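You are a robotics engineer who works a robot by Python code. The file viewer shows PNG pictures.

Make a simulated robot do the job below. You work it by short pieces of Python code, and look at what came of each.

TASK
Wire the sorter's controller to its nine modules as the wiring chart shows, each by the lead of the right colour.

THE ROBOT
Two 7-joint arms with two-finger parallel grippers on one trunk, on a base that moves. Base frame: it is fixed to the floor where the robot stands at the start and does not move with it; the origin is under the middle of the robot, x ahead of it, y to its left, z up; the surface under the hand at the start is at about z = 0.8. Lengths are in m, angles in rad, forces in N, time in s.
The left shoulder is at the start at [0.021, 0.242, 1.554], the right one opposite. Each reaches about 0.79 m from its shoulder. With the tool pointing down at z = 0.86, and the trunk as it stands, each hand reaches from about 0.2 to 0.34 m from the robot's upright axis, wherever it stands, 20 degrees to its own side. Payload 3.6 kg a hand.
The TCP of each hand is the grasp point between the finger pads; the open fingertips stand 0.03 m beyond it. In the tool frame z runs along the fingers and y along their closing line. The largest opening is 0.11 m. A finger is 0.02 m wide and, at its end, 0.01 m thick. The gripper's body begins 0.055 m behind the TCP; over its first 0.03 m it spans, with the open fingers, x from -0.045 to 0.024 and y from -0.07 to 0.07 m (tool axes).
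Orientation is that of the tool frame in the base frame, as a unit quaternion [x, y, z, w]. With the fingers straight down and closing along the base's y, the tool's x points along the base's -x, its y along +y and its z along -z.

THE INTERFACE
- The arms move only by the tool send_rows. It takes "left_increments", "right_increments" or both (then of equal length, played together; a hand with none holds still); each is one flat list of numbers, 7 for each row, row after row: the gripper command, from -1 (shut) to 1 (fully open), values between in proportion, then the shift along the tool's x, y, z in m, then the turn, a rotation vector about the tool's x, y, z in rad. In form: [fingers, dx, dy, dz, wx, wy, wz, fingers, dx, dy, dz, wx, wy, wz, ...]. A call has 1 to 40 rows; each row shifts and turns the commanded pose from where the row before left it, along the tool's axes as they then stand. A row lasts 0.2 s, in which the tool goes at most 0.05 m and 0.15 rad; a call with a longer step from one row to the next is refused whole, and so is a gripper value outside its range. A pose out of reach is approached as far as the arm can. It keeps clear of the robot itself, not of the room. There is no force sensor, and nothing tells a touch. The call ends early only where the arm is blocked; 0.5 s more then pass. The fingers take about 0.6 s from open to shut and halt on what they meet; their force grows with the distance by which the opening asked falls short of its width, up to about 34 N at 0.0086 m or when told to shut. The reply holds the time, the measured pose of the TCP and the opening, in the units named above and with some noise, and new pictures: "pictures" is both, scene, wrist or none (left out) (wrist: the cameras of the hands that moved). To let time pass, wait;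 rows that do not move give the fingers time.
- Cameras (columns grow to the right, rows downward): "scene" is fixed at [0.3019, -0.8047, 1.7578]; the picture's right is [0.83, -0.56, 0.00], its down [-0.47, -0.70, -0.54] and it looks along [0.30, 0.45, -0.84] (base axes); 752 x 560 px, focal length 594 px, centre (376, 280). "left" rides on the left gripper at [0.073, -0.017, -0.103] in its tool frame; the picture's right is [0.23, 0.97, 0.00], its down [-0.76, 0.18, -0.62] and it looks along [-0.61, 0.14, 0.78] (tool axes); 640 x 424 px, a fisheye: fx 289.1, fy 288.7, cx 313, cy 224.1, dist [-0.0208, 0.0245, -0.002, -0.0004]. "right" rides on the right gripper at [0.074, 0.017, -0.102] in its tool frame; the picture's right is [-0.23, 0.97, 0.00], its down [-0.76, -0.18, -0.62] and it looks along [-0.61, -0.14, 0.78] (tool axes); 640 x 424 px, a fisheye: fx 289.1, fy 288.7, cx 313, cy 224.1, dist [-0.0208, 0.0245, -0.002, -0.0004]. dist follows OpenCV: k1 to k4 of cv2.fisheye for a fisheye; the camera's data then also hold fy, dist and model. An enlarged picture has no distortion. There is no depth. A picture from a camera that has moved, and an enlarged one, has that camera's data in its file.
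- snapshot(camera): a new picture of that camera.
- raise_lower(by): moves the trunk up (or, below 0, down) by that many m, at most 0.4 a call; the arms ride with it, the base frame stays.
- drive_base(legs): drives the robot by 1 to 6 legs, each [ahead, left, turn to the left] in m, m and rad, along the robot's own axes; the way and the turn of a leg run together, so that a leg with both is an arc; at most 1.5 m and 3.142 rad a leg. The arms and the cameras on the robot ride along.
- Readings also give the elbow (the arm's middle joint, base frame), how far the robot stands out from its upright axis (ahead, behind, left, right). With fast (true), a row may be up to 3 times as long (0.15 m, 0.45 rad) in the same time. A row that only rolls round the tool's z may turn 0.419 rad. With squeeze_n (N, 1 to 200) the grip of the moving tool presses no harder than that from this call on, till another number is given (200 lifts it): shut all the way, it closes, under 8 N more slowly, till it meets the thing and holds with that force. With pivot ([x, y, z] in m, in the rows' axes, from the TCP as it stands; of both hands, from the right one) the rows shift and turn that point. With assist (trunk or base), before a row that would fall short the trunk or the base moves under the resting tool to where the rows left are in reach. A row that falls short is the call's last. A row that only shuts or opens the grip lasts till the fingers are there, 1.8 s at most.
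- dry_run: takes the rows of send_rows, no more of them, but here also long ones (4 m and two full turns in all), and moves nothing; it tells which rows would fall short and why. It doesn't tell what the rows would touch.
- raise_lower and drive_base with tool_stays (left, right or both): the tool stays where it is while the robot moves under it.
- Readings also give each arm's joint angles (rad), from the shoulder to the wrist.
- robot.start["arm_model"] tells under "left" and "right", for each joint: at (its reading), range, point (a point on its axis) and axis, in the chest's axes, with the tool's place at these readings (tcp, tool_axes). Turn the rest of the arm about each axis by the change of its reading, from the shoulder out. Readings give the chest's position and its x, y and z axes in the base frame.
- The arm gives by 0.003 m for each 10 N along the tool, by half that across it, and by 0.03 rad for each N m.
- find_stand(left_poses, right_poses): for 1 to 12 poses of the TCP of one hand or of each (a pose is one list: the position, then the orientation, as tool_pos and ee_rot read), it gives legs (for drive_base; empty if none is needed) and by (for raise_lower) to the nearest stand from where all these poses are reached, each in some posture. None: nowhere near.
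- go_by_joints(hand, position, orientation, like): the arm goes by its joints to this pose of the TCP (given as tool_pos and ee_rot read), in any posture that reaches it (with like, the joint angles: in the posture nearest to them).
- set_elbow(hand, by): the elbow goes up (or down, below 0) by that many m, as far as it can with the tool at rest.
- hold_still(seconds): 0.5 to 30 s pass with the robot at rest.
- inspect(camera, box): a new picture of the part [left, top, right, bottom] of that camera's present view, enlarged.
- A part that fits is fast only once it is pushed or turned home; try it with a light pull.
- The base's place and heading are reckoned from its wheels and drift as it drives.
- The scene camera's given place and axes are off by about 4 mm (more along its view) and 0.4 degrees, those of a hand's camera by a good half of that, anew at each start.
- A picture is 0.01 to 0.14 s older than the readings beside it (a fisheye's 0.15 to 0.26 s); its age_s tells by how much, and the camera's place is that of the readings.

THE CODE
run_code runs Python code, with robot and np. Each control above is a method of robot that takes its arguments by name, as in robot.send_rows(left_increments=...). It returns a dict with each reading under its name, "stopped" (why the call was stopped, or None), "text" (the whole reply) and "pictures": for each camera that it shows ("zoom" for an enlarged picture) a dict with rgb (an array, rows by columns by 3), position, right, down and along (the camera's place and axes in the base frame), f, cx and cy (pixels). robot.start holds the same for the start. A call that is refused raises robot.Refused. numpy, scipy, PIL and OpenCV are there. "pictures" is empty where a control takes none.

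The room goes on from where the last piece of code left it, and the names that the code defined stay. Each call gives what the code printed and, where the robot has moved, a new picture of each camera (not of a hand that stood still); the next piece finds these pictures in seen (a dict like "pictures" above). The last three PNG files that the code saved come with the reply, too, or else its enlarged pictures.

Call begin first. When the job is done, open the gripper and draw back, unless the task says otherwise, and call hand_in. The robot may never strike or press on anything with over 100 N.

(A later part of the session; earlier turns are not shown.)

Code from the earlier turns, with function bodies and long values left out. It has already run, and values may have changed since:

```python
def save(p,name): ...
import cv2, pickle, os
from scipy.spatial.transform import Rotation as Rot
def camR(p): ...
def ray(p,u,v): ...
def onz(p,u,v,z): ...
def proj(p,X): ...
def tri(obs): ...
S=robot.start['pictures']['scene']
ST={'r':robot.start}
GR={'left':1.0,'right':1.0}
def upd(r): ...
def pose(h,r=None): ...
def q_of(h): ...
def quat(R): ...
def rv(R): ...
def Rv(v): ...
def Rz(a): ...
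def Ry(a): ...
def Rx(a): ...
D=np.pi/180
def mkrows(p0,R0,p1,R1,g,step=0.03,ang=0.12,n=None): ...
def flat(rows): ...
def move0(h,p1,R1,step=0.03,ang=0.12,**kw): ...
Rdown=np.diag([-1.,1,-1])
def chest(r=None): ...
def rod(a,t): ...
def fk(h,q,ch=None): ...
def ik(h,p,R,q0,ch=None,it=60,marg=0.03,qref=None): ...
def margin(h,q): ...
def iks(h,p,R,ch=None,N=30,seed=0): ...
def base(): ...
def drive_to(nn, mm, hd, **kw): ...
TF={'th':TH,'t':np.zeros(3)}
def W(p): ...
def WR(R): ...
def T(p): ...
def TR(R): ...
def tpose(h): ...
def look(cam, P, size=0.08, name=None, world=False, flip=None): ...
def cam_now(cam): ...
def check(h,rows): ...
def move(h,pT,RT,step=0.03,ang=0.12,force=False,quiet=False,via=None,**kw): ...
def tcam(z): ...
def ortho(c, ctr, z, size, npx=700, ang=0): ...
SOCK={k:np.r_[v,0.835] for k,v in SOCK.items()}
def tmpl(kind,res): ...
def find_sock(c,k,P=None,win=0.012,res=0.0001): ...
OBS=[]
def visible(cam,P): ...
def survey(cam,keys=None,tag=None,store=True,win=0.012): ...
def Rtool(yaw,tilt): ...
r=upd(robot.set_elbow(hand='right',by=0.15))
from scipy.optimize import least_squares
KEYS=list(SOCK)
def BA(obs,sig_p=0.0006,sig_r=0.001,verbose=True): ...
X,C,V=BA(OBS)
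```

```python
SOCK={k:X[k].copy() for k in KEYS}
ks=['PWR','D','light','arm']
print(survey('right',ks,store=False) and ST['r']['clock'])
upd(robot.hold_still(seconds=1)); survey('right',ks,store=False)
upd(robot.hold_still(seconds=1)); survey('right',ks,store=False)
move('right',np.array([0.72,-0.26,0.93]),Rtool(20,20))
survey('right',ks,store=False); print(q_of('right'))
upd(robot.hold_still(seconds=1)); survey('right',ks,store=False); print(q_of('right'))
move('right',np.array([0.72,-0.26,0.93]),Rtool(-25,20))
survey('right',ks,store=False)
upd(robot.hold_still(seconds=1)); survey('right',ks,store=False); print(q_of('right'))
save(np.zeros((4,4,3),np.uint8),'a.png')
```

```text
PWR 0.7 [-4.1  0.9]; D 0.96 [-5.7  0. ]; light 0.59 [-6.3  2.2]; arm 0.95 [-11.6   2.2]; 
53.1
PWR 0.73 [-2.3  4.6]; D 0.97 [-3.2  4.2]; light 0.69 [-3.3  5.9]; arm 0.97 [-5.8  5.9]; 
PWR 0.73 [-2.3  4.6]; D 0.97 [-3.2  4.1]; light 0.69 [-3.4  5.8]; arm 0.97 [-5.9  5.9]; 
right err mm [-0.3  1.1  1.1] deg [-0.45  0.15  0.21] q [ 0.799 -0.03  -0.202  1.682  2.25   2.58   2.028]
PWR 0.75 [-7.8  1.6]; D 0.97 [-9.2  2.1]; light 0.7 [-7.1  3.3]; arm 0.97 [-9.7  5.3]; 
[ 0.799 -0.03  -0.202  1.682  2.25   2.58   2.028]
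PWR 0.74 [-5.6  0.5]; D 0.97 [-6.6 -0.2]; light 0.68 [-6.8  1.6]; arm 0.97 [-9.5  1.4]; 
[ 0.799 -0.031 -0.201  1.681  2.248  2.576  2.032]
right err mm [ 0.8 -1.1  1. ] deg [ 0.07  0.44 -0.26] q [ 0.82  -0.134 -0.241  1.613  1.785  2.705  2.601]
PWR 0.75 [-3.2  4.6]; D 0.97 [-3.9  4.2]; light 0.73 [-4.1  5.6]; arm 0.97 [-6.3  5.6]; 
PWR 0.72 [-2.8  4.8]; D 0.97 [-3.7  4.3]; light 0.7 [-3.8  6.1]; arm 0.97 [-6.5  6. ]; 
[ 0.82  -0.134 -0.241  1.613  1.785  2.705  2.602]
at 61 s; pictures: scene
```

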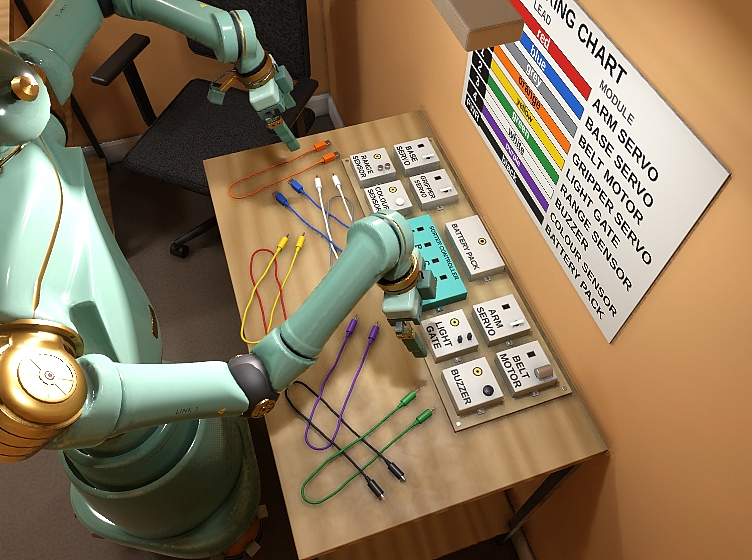

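```python
def tmpl(kind,res):
    n=int(0.022/res)|1; g=(np.arange(n)-(n-1)/2)*res; a,b=np.meshgrid(g,g,indexing='ij'); sm=lambda x:1/(1+np.exp(-np.clip(x/(0.7*res),-30,30)))
    if kind=='ring':
        r=np.hypot(a,b); t=sm(r-0.003)*sm(0.0065-r)+0.9*sm(r-0.008); w=(r>0.0035)&(r<0.0096)
    else:
        t=1-sm(0.0065-abs(a))*sm(0.0045-abs(b)); w=(abs(a)<0.0095)&(abs(b)<0.0075)
    return t.astype(np.float32),w.astype(np.float32)
def rest(s=0.8): return upd(robot.hold_still(seconds=s))
for k in SOCK: SOCK[k][2]=0.837
OBS.clear(); survey('right')
for p,y,t in(([0.78,-0.31,0.95],0,10),([0.76,-0.17,0.94],0,10),([0.72,-0.14,0.92],-10,35),([0.75,-0.14,0.93],30,35),([0.76,-0.20,0.96],75,25),([0.78,-0.31,0.97],50,15),([0.76,-0.30,0.94],100,5)):
    try: move('right',np.array(p),Rtool(y,t)); rest(); survey('right',win=0.016)
    except RuntimeError as e: print(e)
save(np.zeros((4,4,3),np.uint8),'a.png')
```

```text
4 0.98 [-1.7  4.7]; PWR 0.94 [-1.8  5.1]; C 0.99 [-1.5  4.6]; D 0.99 [-1.6  4.9]; batt 0.95 [-2.7  4.2]; belt 0.99 [-2.2  5.6]; buz 0.97 [-1.8  5.9]; arm 0.99 [-1.8  5.2]; light 0.97 [-1.8  5.5]; 
right err mm [-1.1  0.4 -0.1] deg [ 0.2  -0.05 -0.06] q [ 1.075 -0.038 -0.087  1.237  2.108  2.606  2.185]
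PWR 0.97 [-3.5  2.5]; C 1.0 [-3.7  1.8]; D 0.99 [-3.7  2.3]; batt 0.94 [-5.2  1.1]; belt 0.99 [-4.1  3.5]; buz 0.96 [-3.4  3.6]; arm 0.99 [-4.   2.9]; light 0.96 [-3.5  3. ]; 
right err mm [ 0.8 -2.8 -1.4] deg [ 0.1  -0.18  0.05] q [ 1.065 -0.288 -0.197  1.155  2.086  2.487  2.482]
1 0.98 [-3.2  1.3]; 2 0.98 [-3.2  1.6]; 3 0.98 [-3.2  1.9]; 4 0.89 [-3.3  2.2]; PWR 0.93 [-3.2  2.6]; A 0.99 [-3.3  1.6]; B 0.56 [-7.9 -8.9]; C 0.99 [-3.2  2.1]; D 0.99 [-3.   2.3]; batt 0.95 [-4.3  1.7]; belt 0.4 [  8.5 -14.3]; buz 0.96 [-2.9  2.3]; arm 0.99 [-2.9  2.3]; grip 0.99 [-4.5  0. ]; light 0.97 [-3.1  2.6]; 
right err mm [-0.5  1.6  0.9] deg [-0.15 -0.09  0.13] q [ 0.702 -0.29  -0.471  1.592  2.037  2.11   3.   ]
1 0.96 [-3.7  2.5]; 2 0.96 [-3.7  3.2]; 3 0.96 [-3.6  3.8]; 4 0.98 [-3.6  4.3]; PWR 0.97 [-3.5  4.9]; A 1.0 [-3.7  3. ]; B 1.0 [-3.7  3.5]; C 0.99 [-3.7  4. ]; D 1.0 [-3.5  4.4]; batt 0.92 [-5.6  3.8]; buz 0.97 [-3.4  6.4]; arm 0.99 [-3.7  5.1]; grip 0.99 [-5.5  1.1]; light 0.97 [-3.6  5.7]; 
right err mm [ 0.1 -0.1  0.4] deg [ 0.15 -0.02 -0.12] q [ 0.789 -0.157 -0.344  1.566  2.66   1.944  2.44 ]
1 0.97 [-5. -1.]; 2 0.96 [-5.  -0.4]; 3 0.96 [-5.1  0.3]; 4 0.96 [-5.1  1. ]; PWR 0.96 [-5.2  1.8]; A 1.0 [-5.3 -0.4]; B 1.0 [-5.4  0.1]; C 0.99 [-5.4  0.8]; D 0.99 [-5.4  1.4]; batt 0.92 [-7.6  0.2]; arm 0.99 [-6.4  2.5]; grip 0.79 [-6.9 -2.7]; light 0.95 [-5.6  2.9]; col 0.96 [-5.7 -3. ]; 
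right err mm [1.4 0.7 0.1] deg [0.13 0.1  0.01] q [ 1.061 -0.058 -0.169  1.25   2.719  2.452  1.288]
1 0.98 [-1.7 -5.8]; 2 0.98 [-1.8 -5.3]; 3 0.98 [-1.8 -4.8]; 4 0.98 [-1.9 -4.2]; PWR 0.97 [-1.9 -3.7]; A 1.0 [-2.  -5.1]; B 1.0 [-2.1 -4.7]; C 0.99 [-2.  -4.2]; D 0.98 [-2.1 -3.8]; batt 0.64 [-3.1 -4.8]; arm 0.99 [-2.3 -3.1]; light 0.96 [-2.1 -3. ]; 
right err mm [ 1.2  1.  -1.4] deg [ 0.01 -0.19  0.01] q [ 1.112  0.068 -0.124  1.236  2.447  2.594  1.421]
1 0.28 [  8.2 -14.3]; 2 0.3 [ 5.8 -9.4]; 3 0.27 [3.5 0.2]; 4 0.28 [1.4 5.3]; PWR 0.17 [-1.9  9.4]; A 0.52 [-2.9 -4.2]; B 0.9 [-2.7 -3.7]; C 1.0 [-2.8 -3.1]; D 0.99 [-2.8 -2.6]; batt 0.95 [-3.7 -3.6]; belt 0.99 [-2.7 -1.5]; buz 0.96 [-2.6 -1.5]; arm 0.99 [-2.6 -1.9]; light 0.97 [-2.7 -2. ]; 
right err mm [-0.7 -0.5  0.8] deg [-0.43  0.22  0.21] q [ 1.183  0.182 -0.464  1.117  2.658  2.658  0.682]
4 0.14 [ 0.6 -3.5]; PWR 0.97 [ 0.5 -3.1]; C 0.36 [ -9.8 -16. ]; D 0.99 [ 0.7 -2.8]; batt 0 None; belt 0.97 [ 1.1 -3.1]; buz 0.95 [ 0.7 -3.2]; arm 0.99 [ 1.4 -2.8]; light 0.92 [ 0.7 -3. ];
at 77 s; pictures: scene, right
```

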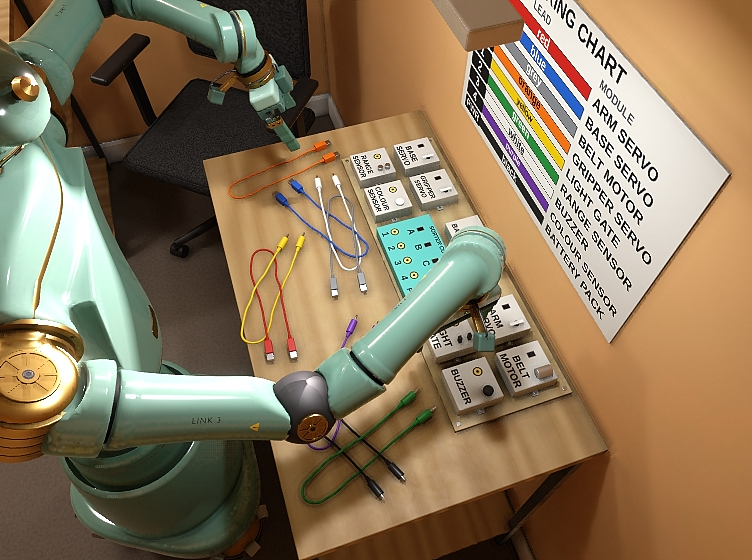

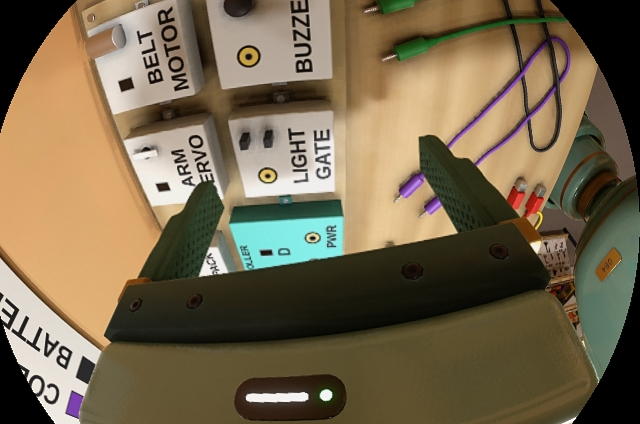

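```python
move('right',np.array([0.62,-0.40,0.96]),Rtool(10,30))
for p,y,t in(([0.78,0.12,0.95],0,10),([0.76,-0.04,0.94],0,10),([0.78,0.10,0.97],-50,15),([0.76,0.0,0.96],-80,25),([0.75,-0.16,0.93],-30,35),([0.72,-0.06,0.92],10,35),([0.72,0.04,0.93],50,20),([0.72,0.06,0.96],95,0)):
    try: move('left',np.array(p),Rtool(y,t)); rest(); survey('left',win=0.016)
    except RuntimeError as e: print(e)
move('left',np.array([0.62,0.20,0.98]),Rtool(-10,20)); rest()
survey('scene',win=0.016)
X,C,V=BA(OBS)
save(np.zeros((4,4,3),np.uint8),'a.png')
```

```text
right err mm [1.2 0.2 0.5] deg [ 0.12 -0.02  0.08] q [0.492 0.237 0.101 2.258 2.217 2.876 1.815]
left err mm [-0.2 -1.9  2.6] deg [-0.05  0.26 -0.31] q [ 1.695  0.565 -1.606  1.227  1.948 -1.641  1.157]
1 0.96 [-1.6  1.1]; A 0.98 [-0.7  0.9]; B 0.99 [-0.6  0.6]; batt 0.93 [0.6 1. ]; base 0.97 [-0.5  3.8]; grip 0.98 [0.1 2.6]; rng 0.88 [-2.2  3. ]; col 0.92 [-1.7  2.1]; 
left err mm [-0.3 -0.2 -0.5] deg [-0.03  0.04 -0.19] q [ 1.703  0.236 -1.67   1.175  1.93  -1.625  1.438]
1 0.88 [-1.4  2.9]; 2 0.86 [-1.3  2.4]; 3 0.94 [-1.3  1.9]; 4 0.93 [-1.2  1.5]; PWR 0.92 [-1.1  1.2]; A 0.98 [-0.2  3. ]; B 0.98 [-0.1  2.3]; C 0.78 [-0.1  1.8]; D 0.97 [0.  1.2]; batt 0.91 [1.4 2.5]; base 0.48 [13.1 -6.9]; arm 0.98 [1.7 0.2]; grip 0.97 [1.2 5.6]; rng 0.88 [-1.6  6.6]; col 0.9 [-1.2  4.8]; 
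left err mm [-0.5  0.8  0.1] deg [-0.39 -0.26  0.02] q [ 1.607  0.604 -1.403  1.23   2.002 -1.635  0.223]
1 0.5 [0.2 2.1]; 2 0.24 [  8.  -13.4]; 3 0.29 [11.1 -7.6]; 4 0.26 [13.7  4.5]; PWR 0.18 [-9.   0.5]; A 0.98 [1.3 1.4]; B 0.98 [1.4 0.9]; C 0.85 [1.6 0.3]; D 0.45 [ 1.7 -0.2]; batt 0.91 [3.3 0.7]; base 0.96 [1.9 4.9]; grip 0.97 [2.6 3.3]; rng 0.9 [-0.1  4.4]; col 0.89 [0.4 3.2]; 
left err mm [ 1.4  0.4 -1. ] deg [0.18 0.27 0.02] q [ 1.518  0.461 -1.311  1.204  2.08  -1.578 -0.25 ]
1 0.97 [1.  5.2]; 2 0.98 [1.1 5.1]; 3 0.98 [1.3 5.1]; 4 0.97 [1.5 5. ]; PWR 0.95 [1.6 4.9]; A 0.98 [1.4 5. ]; B 0.99 [1.7 4.9]; C 0.99 [1.9 4.7]; D 0.99 [2.1 4.3]; batt 0.26 [13.3 -8.9]; light 0.95 [2.4 4.4]; 
left err mm [-1.3 -1.   1.2] deg [-0.33 -0.31 -0.25] q [ 1.484  0.175 -1.491  1.403  1.262 -1.293  1.152]
2 0.94 [-0.9  4.8]; 3 0.95 [-0.8  4.6]; 4 0.92 [-0.7  4.3]; PWR 0.93 [-0.6  4.1]; A 0.98 [0.4 5.6]; B 0.97 [0.5 5.1]; C 0.98 [0.6 4.6]; D 0.98 [0.7 4.1]; batt 0.81 [2.4 5.3]; belt 0.97 [3.1 1.1]; buz 0.94 [0.6 2.3]; arm 0.97 [3.3 2.6]; light 0.92 [0.3 3.4]; 
left err mm [-1.8  0.9  0.4] deg [ 0.14 -0.17  0.13] q [ 1.504  0.307 -1.583  1.66   1.299 -1.808  2.138]
1 0.96 [-2.5  2.5]; 2 0.96 [-2.5  2.2]; 3 0.95 [-2.5  2. ]; 4 0.96 [-2.6  1.9]; PWR 0.95 [-2.5  1.9]; A 0.99 [-1.3  2.8]; B 0.99 [-1.4  2.4]; C 0.99 [-1.4  2.1]; D 0.99 [-1.4  1.9]; batt 0.92 [-1.   2.7]; arm 0.98 [-0.5  1.7]; grip 0.97 [-0.2  5. ]; rng 0.92 [-2.5  5.2]; col 0.62 [-2.5  3.8]; 
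left err mm [0.8 0.3 0.8] deg [0.   0.37 0.4 ] q [ 1.583  0.415 -1.546  1.491  1.799 -2.037  2.625]
1 0.95 [-0.7 -0.6]; A 0.98 [ 0.2 -0.4]; base 0.97 [0.2 3.1]; grip 0.38 [ -9.1 -13.3]; rng 0.92 [-1.4  2. ]; col 0.93 [-0.9  0.7]; 
left err mm [-1.7 -0.2 -1.4] deg [0.16 0.03 0.25] q [ 1.848  0.503 -1.826  1.384  2.213 -1.672  3.021]
base 0.98 [0.6 0.4]; grip 0.98 [ 1.2 -0.6]; rng 0.93 [-0.3  0.1]; col 0.92 [ 0.1 -0.8]; 
left err mm [ 1.4  0.3 -1.5] deg [-0.44  0.03 -0.03] q [ 1.696  1.248 -1.569  2.124  1.761 -1.52   1.176]
1 0.98 [-0.5 -8.6]; 2 0.98 [-0.5 -8.1]; 3 0.98 [-0.4 -7.7]; 4 0.98 [-0.4 -7.3]; PWR 0.97 [-0.5 -6.8]; A 1.0 [-0.6 -8.2]; B 1.0 [-0.6 -7.8]; C 1.0 [-0.5 -7.3]; D 0.99 [-0.5 -6.9]; batt 0.96 [-1.1 -7.8]; belt 0.99 [-0.4 -5.8]; base 0.99 [ -2.2 -11.4]; buz 0.97 [-0.1 -5.8]; arm 0.99 [-0.4 -6.3]; grip 0.99 [-1.5 -9.7]; light 0.97 [-0.3 -6.3]; rng 0.97 [ -1.4 -11.7]; col 0.97 [ -1. -10.]; 
1 [ 0.7643 -0.0256  0.8369]
2 [ 0.7645 -0.0616  0.8369]
3 [ 0.7647 -0.0977  0.8369]
4 [ 0.7649 -0.1337  0.8369]
PWR [ 0.7651 -0.1737  0.837 ]
A [ 0.8144 -0.0353  0.8373]
B [ 0.8146 -0.0753  0.8373]
C [ 0.8148 -0.1154  0.8373]
D [ 0.815  -0.1554  0.8374]
batt [ 0.9178 -0.1009  0.8369]
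belt [ 0.8991 -0.3502  0.8375]
base [0.8964 0.1805 0.8371]
buz [ 0.799  -0.3508  0.8371]
arm [ 0.8986 -0.2501  0.8374]
grip [0.8969 0.0803 0.8372]
light [ 0.7985 -0.2507  0.837 ]
rng [0.7963 0.1799 0.8368]
col [0.7968 0.0797 0.8369]
cams [[-1.0518  0.4749  4.2814  2.4642 -2.4092 -2.0608]
 [-1.5174  3.3669  2.7098 -0.773   3.7654 -0.5431]
 [ 1.9785 -0.2167 -1.7316  6.1697 -3.2421 -2.1094]]
views [[-0.6 -0.2  0.1 -0.1 -0.3 -0.7]
 [-0.1  0.7 -0.3 -0.9  0.   0.2]
 [ 0.5 -0.2 -0.3 -0.2  1.1  0.5]
 [-0.3 -0.6 -0.1  1.  -0.6  0.7]
 [-0.4  0.   0.1  0.3 -0.4 -0.8]
 [ 0.4  0.3  0.5  0.1  0.1 -0.3]
 [ 0.4  0.3  0.1 -0.3  0.5  0.5]
 [-0.  -0.2  0.1 -0.  -0.  -0.2]
 [-0.1  0.1 -0.1  0.  -0.1  0.8]
 [-0.  -0.1  0.4 -0.4 -0.7  0.2]
 [ 0.2 -0.7  0.4  0.   0.6 -1. ]
 [ 0.2  1.1 -0.3 -0.6 -0.2  0.3]
 [-0.2 -0.2  0.1  1.2  0.8 -0.2]
 [-0.4  0.   0.  -0.1 -0.1 -0.5]
 [ 0.3 -0.2 -0.2 -0.1 -0.5  0.9]
 [-0.1  0.2 -0.1  0.2  0.1 -0.6]
 [ 0.   0.   0.   0.   0.   0. ]]
rms mm 0.030128244465089403 [0.0631 0.0637 0.0641 0.0672 0.0719]
at 106 s; pictures: scene, right
```

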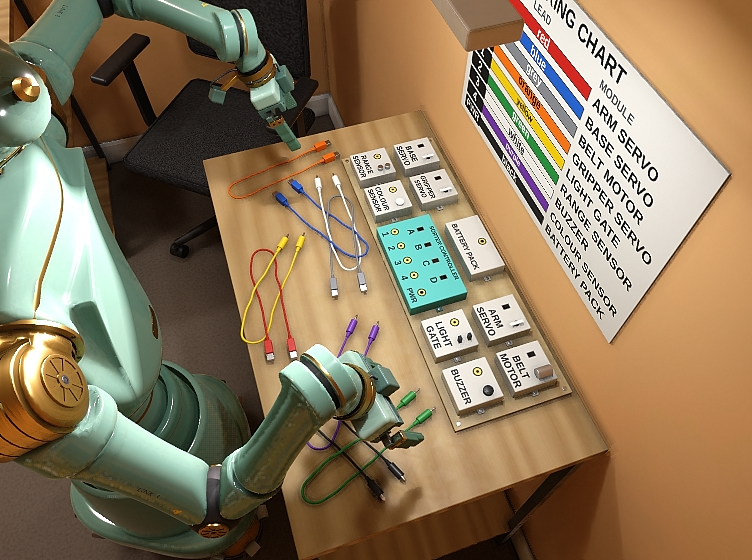

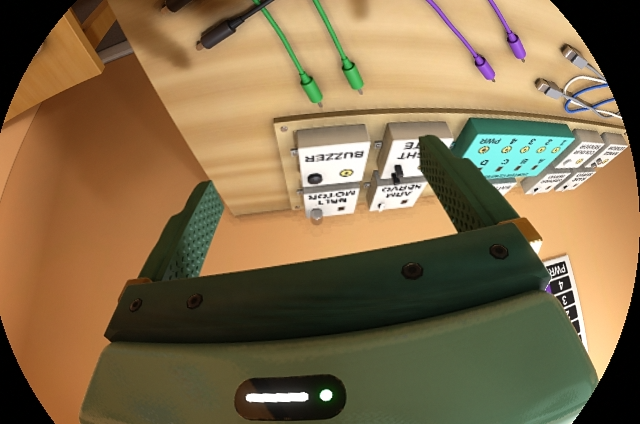

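```python
CC={k:v.copy() for k,v in C.items()}
def corr(c,cam):
    c=dict(c); R=camR(c); c['position']=c['position']+R@CC[cam][:3]; A=R@Rv(CC[cam][3:]); c['right'],c['down'],c['along']=A.T; return c
dth=0.0051; Q=Rz(-dth); TF['th']+=dth
SOCK={k:np.r_[(Q@X[k])[:2],0.837] for k in KEYS}
print({k:np.round(v,4).tolist() for k,v in SOCK.items()})
TF0=dict(TF)
def tcam(z,cam=None):
    cam=cam or z.get('cam'); tf=TF0 if cam=='scene' else z.get('TF',TF); Q=Rz(-tf['th']); c=dict(z); c['position']=Q@(z['position']-tf['t'])
    for k in('right','down','along'): c[k]=Q@z[k]
    return corr(c,cam)
def look(cam,P,size=0.08,name=None):
    c=tcam(cam_now(cam),cam); P=np.array(P,float); u=proj(c,P); dist=np.linalg.norm(P-c['position']); s=max(size/dist*c['f']/2,25)
    Wd,Ht=(752,560) if cam=='scene' else (640,424)
    sy=s*560/752 if cam=='scene' else s
    box=[max(0,u[0]-s),max(0,u[1]-sy),min(Wd,u[0]+s),min(Ht,u[1]+sy)]
    z=robot.inspect(camera=cam,box=[int(round(b)) for b in box])['pictures']['zoom']
    c=tcam(z,cam); c['cam']=cam
    if cam!='scene': c['tool']=tpose(cam)
    if name: save(c,name)
    return c
def snap(cam):
    c=tcam(robot.snapshot(camera=cam)['pictures'][cam],cam); c['cam']=cam; return c
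def visible(cam,P):
    if cam=='scene': return True
    c=tcam(cam_now(cam),cam); u=proj(c,P)
    p,R=tpose(cam); d=P-c['position']; d/=np.linalg.norm(d); dt=R.T@d
    return 40<u[0]<600 and 20<u[1]<400 and np.arctan2(-dt[0],dt[2])<48*D and d@c['along']>np.cos(50*D) and np.linalg.norm(P-c['position'])<0.42 and d[2]<-0.3
def virt(c,P,size,npx=500,up=(0,0,1)):
    # the same picture, turned to look straight at P
    a=P-c['position']; dist=np.linalg.norm(a); a=a/dist; r_=np.cross(a,up); r_/=np.linalg.norm(r_); d_=np.cross(a,r_); f=npx*dist/size
    v=dict(position=c['position'],right=r_,down=d_,along=a,f=f,cx=npx/2,cy=npx/2,cam=c.get('cam'),tool=c.get('tool'))
    g=(np.arange(npx)+0.5-npx/2)/f; x,y=np.meshgrid(g,g); Xw=c['position']+a+x[...,None]*r_+y[...,None]*d_
    u=proj(c,Xw).astype(np.float32); v['rgb']=cv2.remap(c['rgb'],u[...,0]-0.5,u[...,1]-0.5,cv2.INTER_CUBIC); return v
def vlook(cam,P,size,npx=500,up=(0,0,1)):
    P=np.array(P,float); return virt(look(cam,P,size*1.3),P,size,npx,up)
def tile(ims,name,cols=3):
    ims=[i['rgb'] if isinstance(i,dict) else i for i in ims]; h=max(i.shape[0] for i in ims); w=max(i.shape[1] for i in ims)
    rows=(len(ims)+cols-1)//cols; o=np.zeros((rows*h,min(cols,len(ims))*w,3),np.uint8)
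    for k,i in enumerate(ims): o[k//cols*h:k//cols*h+i.shape[0],k%cols*w:k%cols*w+i.shape[1]]=i
    save(o,name)
V1=vlook('scene',[0.955,-0.55,0.8],0.12); V2=vlook('right',[0.955,-0.55,0.8],0.12); V3=vlook('scene',[0.955,-0.42,0.977],0.12); V4=vlook('left',[0.955,0.32,0.8],0.12);V5=vlook('scene',[0.955,0.32,0.8],0.12)
V6=vlook('scene',[0.955,0.135,0.977],0.12);
tile([V1,V2,V3,V4,V5,V6],'a.png')
```

```text
{'1': [0.7642, -0.0295, 0.837], '2': [0.7642, -0.0655, 0.837], '3': [0.7642, -0.1016, 0.837], '4': [0.7642, -0.1376, 0.837], 'PWR': [0.7642, -0.1776, 0.837], 'A': [0.8142, -0.0395, 0.837], 'B': [0.8142, -0.0795, 0.837], 'C': [0.8142, -0.1196, 0.837], 'D': [0.8142, -0.1596, 0.837], 'batt': [0.9173, -0.1056, 0.837], 'belt': [0.8973, -0.3548, 0.837], 'base': [0.8973, 0.1759, 0.837], 'buz': [0.7972, -0.3549, 0.837], 'arm': [0.8973, -0.2547, 0.837], 'grip': [0.8973, 0.0757, 0.837], 'light': [0.7972, -0.2547, 0.837], 'rng': [0.7972, 0.1758, 0.837], 'col': [0.7972, 0.0756, 0.837]}
at 106 s; pictures: a.png
```

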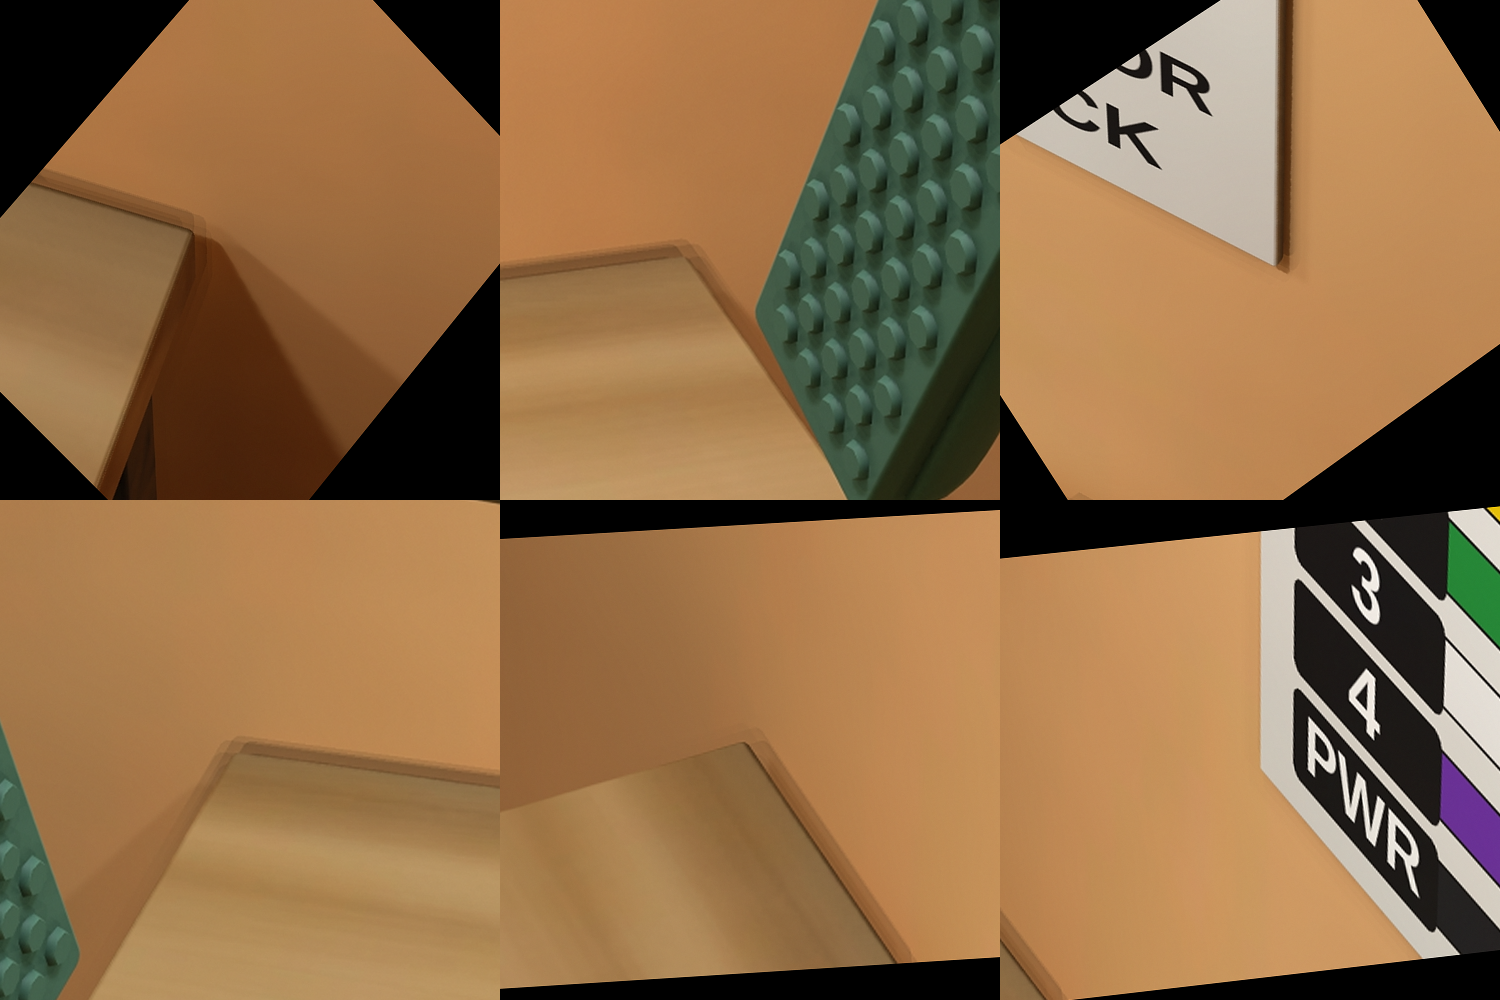

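```python
print(tri([(V1,191,231),(V2,182,256)]),tri([(V4,233,254),(V5,245,242)]))
move('left',np.array([0.70,0.16,0.97]),Rtool(-5,70)); rest()
V7=vlook('left',[0.955,0.135,0.977],0.12)
V8=look('left',[0.95,0.1,0.83],0.2)
tile([V7,V6,V8],'a.png')
```

```text
(array([ 0.9559, -0.5341,  0.7999]), [array([-2.4, -2.6]), array([3.3, 1.3])]) (array([0.9557, 0.3246, 0.7982]), [array([-0.7, -1.3]), array([-0. ,  1.5])])
left err mm [-1.5 -1.   1.3] deg [ 0.24 -0.13  0.29] q [ 1.271  1.171 -1.531  2.182  0.204 -1.094  1.866]
at 109 s; pictures: scene, left, a.png
```

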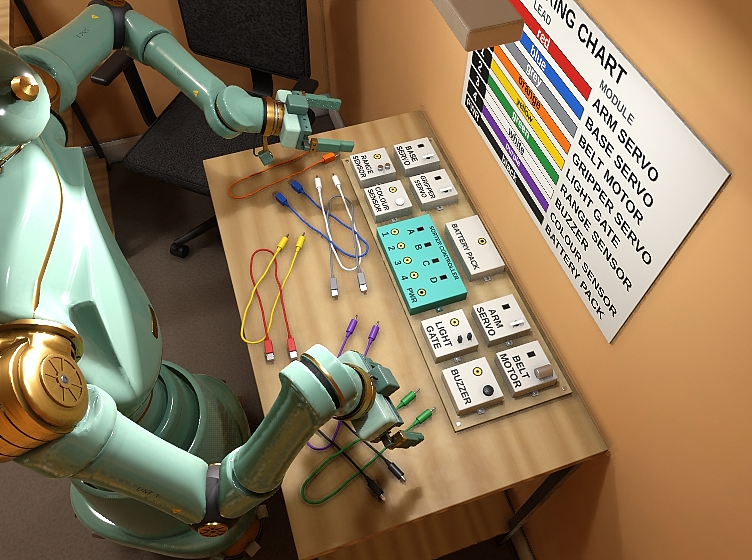

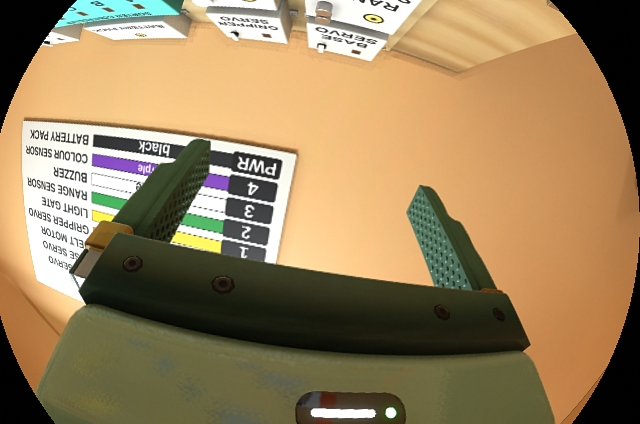

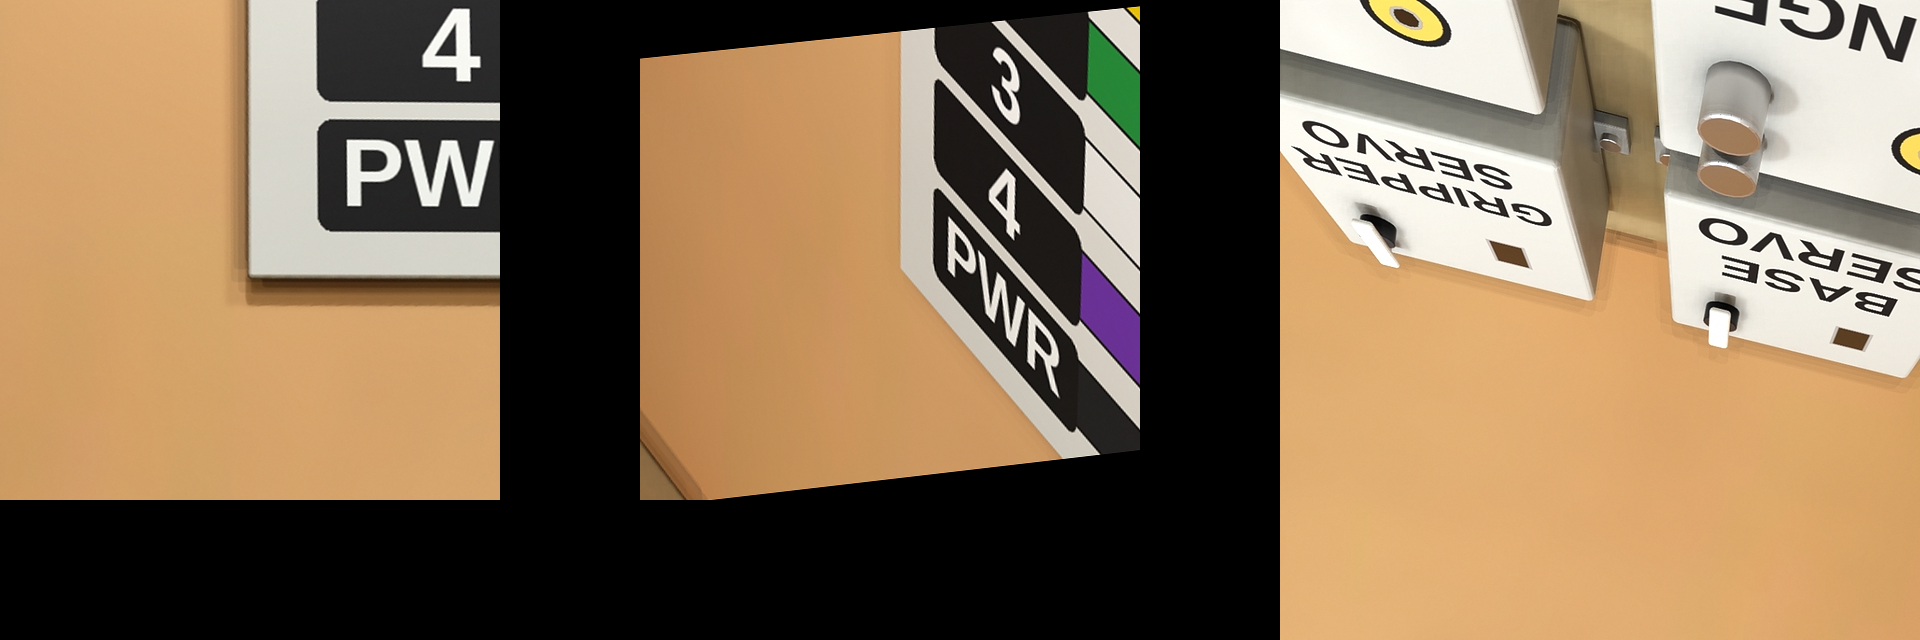

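```python
print(tri([(V7,249,276),(V6,261,268)]))
def grip(h,g,n=1,**kw):
    GR[h]=g; r=upd(robot.send_rows(**{h+'_increments':[g,0,0,0,0,0,0]*n},**kw)); return r[h+'_width']
def gcmd(w): return 2*w/0.11-1
print(grip('left',gcmd(0.016),3))
p,R=tpose('left')
# turn the flat of the hand toward the scene camera
move('left',np.array([0.72,0.10,1.02]),Rz(-15*D)@Ry(-60*D)@Rdown); rest()
p,R=tpose('left'); c=look('scene',p+R@np.array([0,0,-0.1]),0.36)
g=(np.arange(900)-449.5)*0.0004; a,b=np.meshgrid(g,g); Xp=p+(a[...,None]-0.1)*R[:,2]+b[...,None]*R[:,1]
u=proj(c,Xp).astype(np.float32); im=cv2.remap(c['rgb'],u[...,0]-.5,u[...,1]-.5,cv2.INTER_CUBIC)
for yy in(-0.06,-0.05,0,0.05,0.06): cv2.line(im,(0,int(450+yy/0.0004)),(899,int(450+yy/0.0004)),(255,0,0),1)
for zz in(-0.19,-0.1,-0.055,0,0.03): cv2.line(im,(int(450+(zz+.1)/0.0004),0),(int(450+(zz+.1)/0.0004),899),(0,0,255),1)
save(im,'a.png'); print(R.T@(c['position']-p))
```

```text
(array([0.9578, 0.1349, 0.9707]), [array([0.9, 1. ]), array([-0.5, -1.3])])
0.0153
left err mm [1.6 2.6 0.3] deg [-0.25  0.07 -0.31] q [ 1.562  1.056 -1.562  2.129  0.761 -1.038  1.484]
[-0.6373 -0.835  -0.3672]
at 112 s; pictures: scene, left, a.png
```

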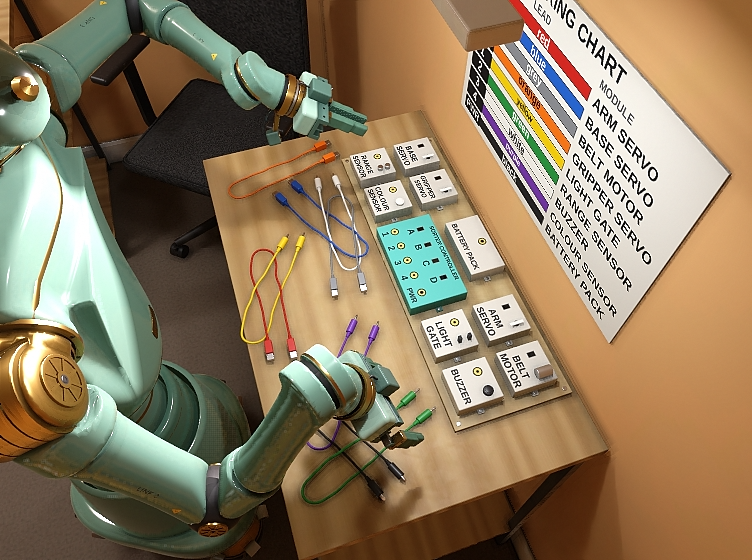

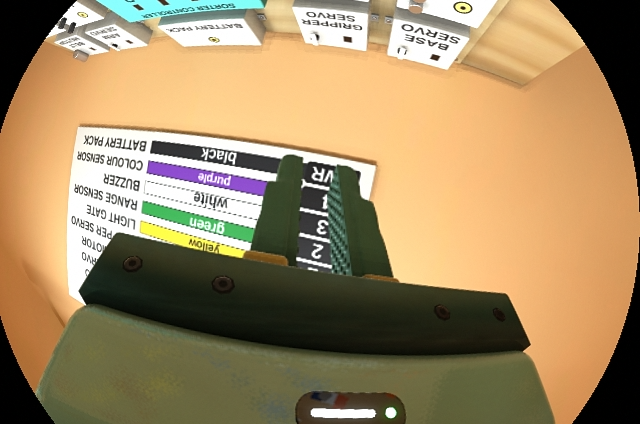

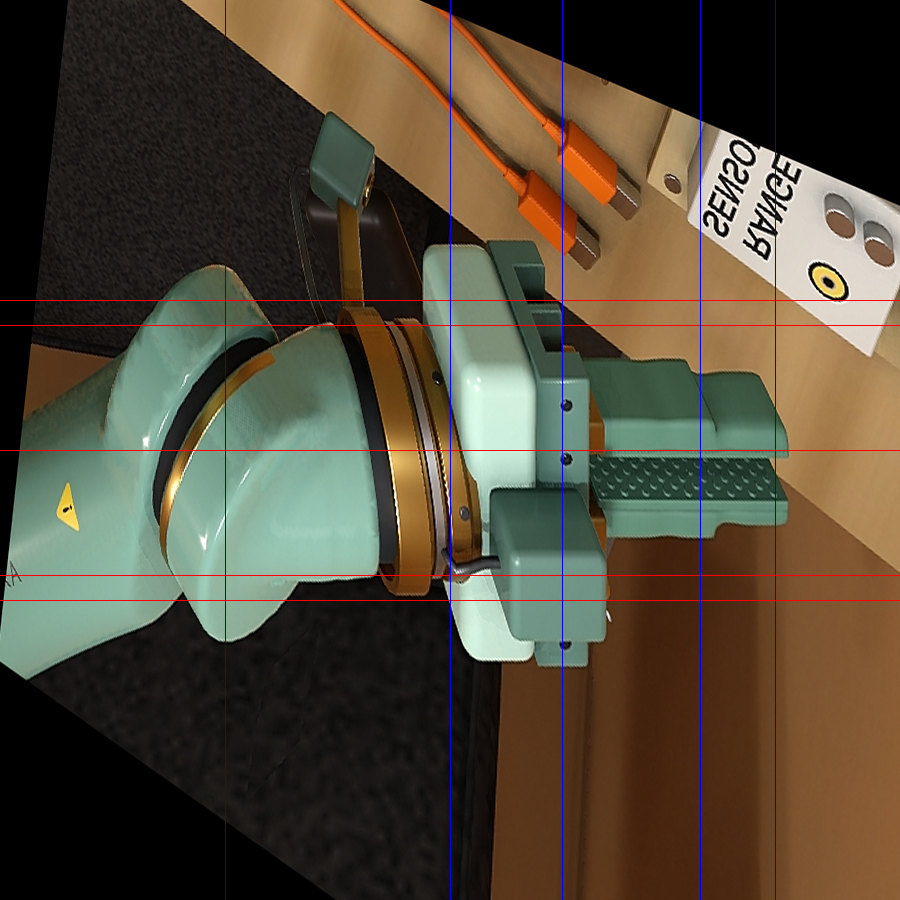

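```python
def toolcam(c):
    p,R=c['tool']; t=dict(c); t['position']=R.T@(c['position']-p)
    for k in('right','down','along'): t[k]=R.T@c[k]
    return t
def lookt(h,Pt,size,npx=500,up=(0,0,1)):
    p,R=tpose(h); Pt=np.array(Pt,float); return virt(toolcam(look(h,p+R@Pt,size*1.3)),Pt,size,npx,up)
a=lookt('left',[0.016,0.06,-0.06],0.04); b=lookt('left',[0.016,-0.06,-0.06],0.04); c=lookt('left',[0.0,0,0.025],0.05)
for v in(a,b):
    for y in(0.055,0.06,0.065):
        for s in(1,-1):
            u=proj(v,np.array([[0.008,s*y,-0.055],[0.024,s*y,-0.055]])).astype(int); cv2.line(v['rgb'],tuple(map(int,u[0])),tuple(map(int,u[1])),(255,0,0),1)
w=ST['r']['left_width']/2
for s in(1,-1):
    u=proj(c,np.array([[0.01,s*w,0.01],[0.01,s*w,0.03],[-0.01,s*w,0.03],[-0.01,s*w,0.01]])).astype(np.int32); cv2.polylines(c['rgb'],[u],False,(255,0,0),1)
tile([a,b,c],'a.png'); print(a['position'])
```

```text
[ 0.0699 -0.0183 -0.1009]
at 112 s; pictures: a.png
```

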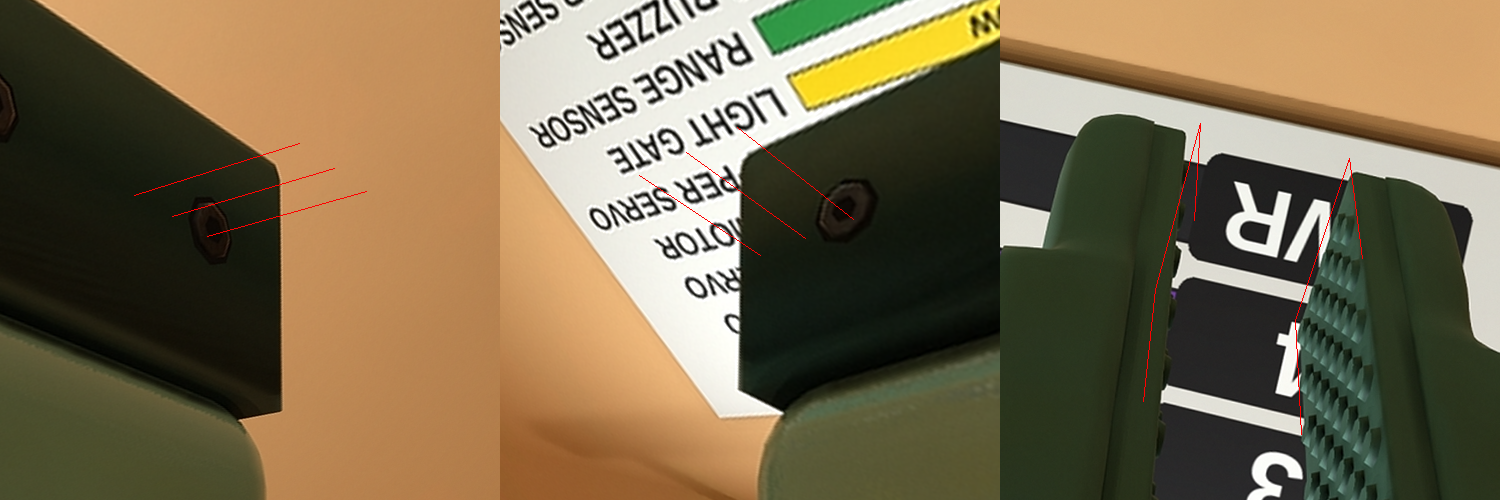

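```python
o=a['position']; d1=ray(a,281,300); d2=ray(b,241,280)
s1=d1[1]/d1[0]; s2=d2[1]/d2[0]
x=o[0]-2*o[1]/(s1+s2); print('x',x,'y',o[1]+s1*(x-o[0]),o[1]+s2*(x-o[0]))
for xx in(0.014,0.016,0.018,0.02): print(xx,o[1]+s1*(xx-o[0]),o[1]+s2*(xx-o[0]))
for v,pt in((a,(281,168)),(a,(281,410)),(b,(241,160)),(b,(240,390))):
    d=ray(v,*pt); print(o+d*(x-o[0])/d[0])
def topview(z=0.805,n0=0.36,n1=0.98,m0=-0.58,m1=0.38,res=0.0006,name='a.png',grid=True):
    gn=np.arange(n1,n0,-res); gm=np.arange(m1,m0,-res); A,B=np.meshgrid(gn,gm,indexing='ij'); Xp=np.stack([A,B,np.full_like(A,z)],-1)
    U=proj(tcam(S,'scene'),Xp); out=np.zeros(A.shape+(3,),np.uint8)
    u0,u1=max(0,U[...,0].min()),min(752,U[...,0].max()); v0,v1=max(0,U[...,1].min()),min(560,U[...,1].max())
    nx=int(np.ceil((u1-u0)/280)); ny=int(np.ceil((v1-v0)/208))
    for i in range(nx):
        for j in range(ny):
            bx=[int(u0+(u1-u0)*i/nx),int(v0+(v1-v0)*j/ny),int(np.ceil(u0+(u1-u0)*(i+1)/nx)),int(np.ceil(v0+(v1-v0)*(j+1)/ny))]
            c=tcam(robot.inspect(camera='scene',box=bx)['pictures']['zoom'],'scene'); u=proj(c,Xp).astype(np.float32)
            mk=(U[...,0]>=bx[0])&(U[...,0]<=bx[2])&(U[...,1]>=bx[1])&(U[...,1]<=bx[3])
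            out[mk]=cv2.remap(c['rgb'],u[...,0]-.5,u[...,1]-.5,cv2.INTER_LINEAR,borderMode=cv2.BORDER_REPLICATE)[mk]
    if grid:
        for nn in np.arange(np.ceil(n0*10),n1*10)/10:
            i=int((n1-nn)/res); cv2.line(out,(0,i),(14,i),(255,255,255),2); cv2.putText(out,'%.1f'%nn,(16,i+5),0,0.5,(255,255,255),1)
        for mm in np.arange(np.ceil(m0*10),m1*10)/10:
            j=int((m1-mm)/res); cv2.line(out,(j,0),(j,14),(255,255,255),2); cv2.putText(out,'%.1f'%mm,(j-15,30),0,0.5,(255,255,255),1)
    save(out,name); return out
move('right',np.array([0.62,-0.56,0.97]),Rtool(-10,40),force=True); rest()
TV=topview()
```

```text
x 0.020785385762763925 y 0.05712278174864349 -0.05712278174864349
0.014 0.06753660252296184 -0.06248006081975194
0.016 0.06446711726791086 -0.06090099685539857
0.018 0.06139763201285989 -0.059321932891045204
0.02 0.058328146757808896 -0.05774286892669184
[ 0.0208  0.0573 -0.0552]
[ 0.0208  0.057  -0.0747]
[ 0.0208 -0.0572 -0.0551]
[ 0.0208 -0.0572 -0.0744]
right err mm [-1.8 -1.3 -1. ] deg [ 0.54 -0.   -0.03] q [0.545 0.124 0.613 2.162 2.381 2.463 1.838]
at 115 s; pictures: scene, right, a.png
```

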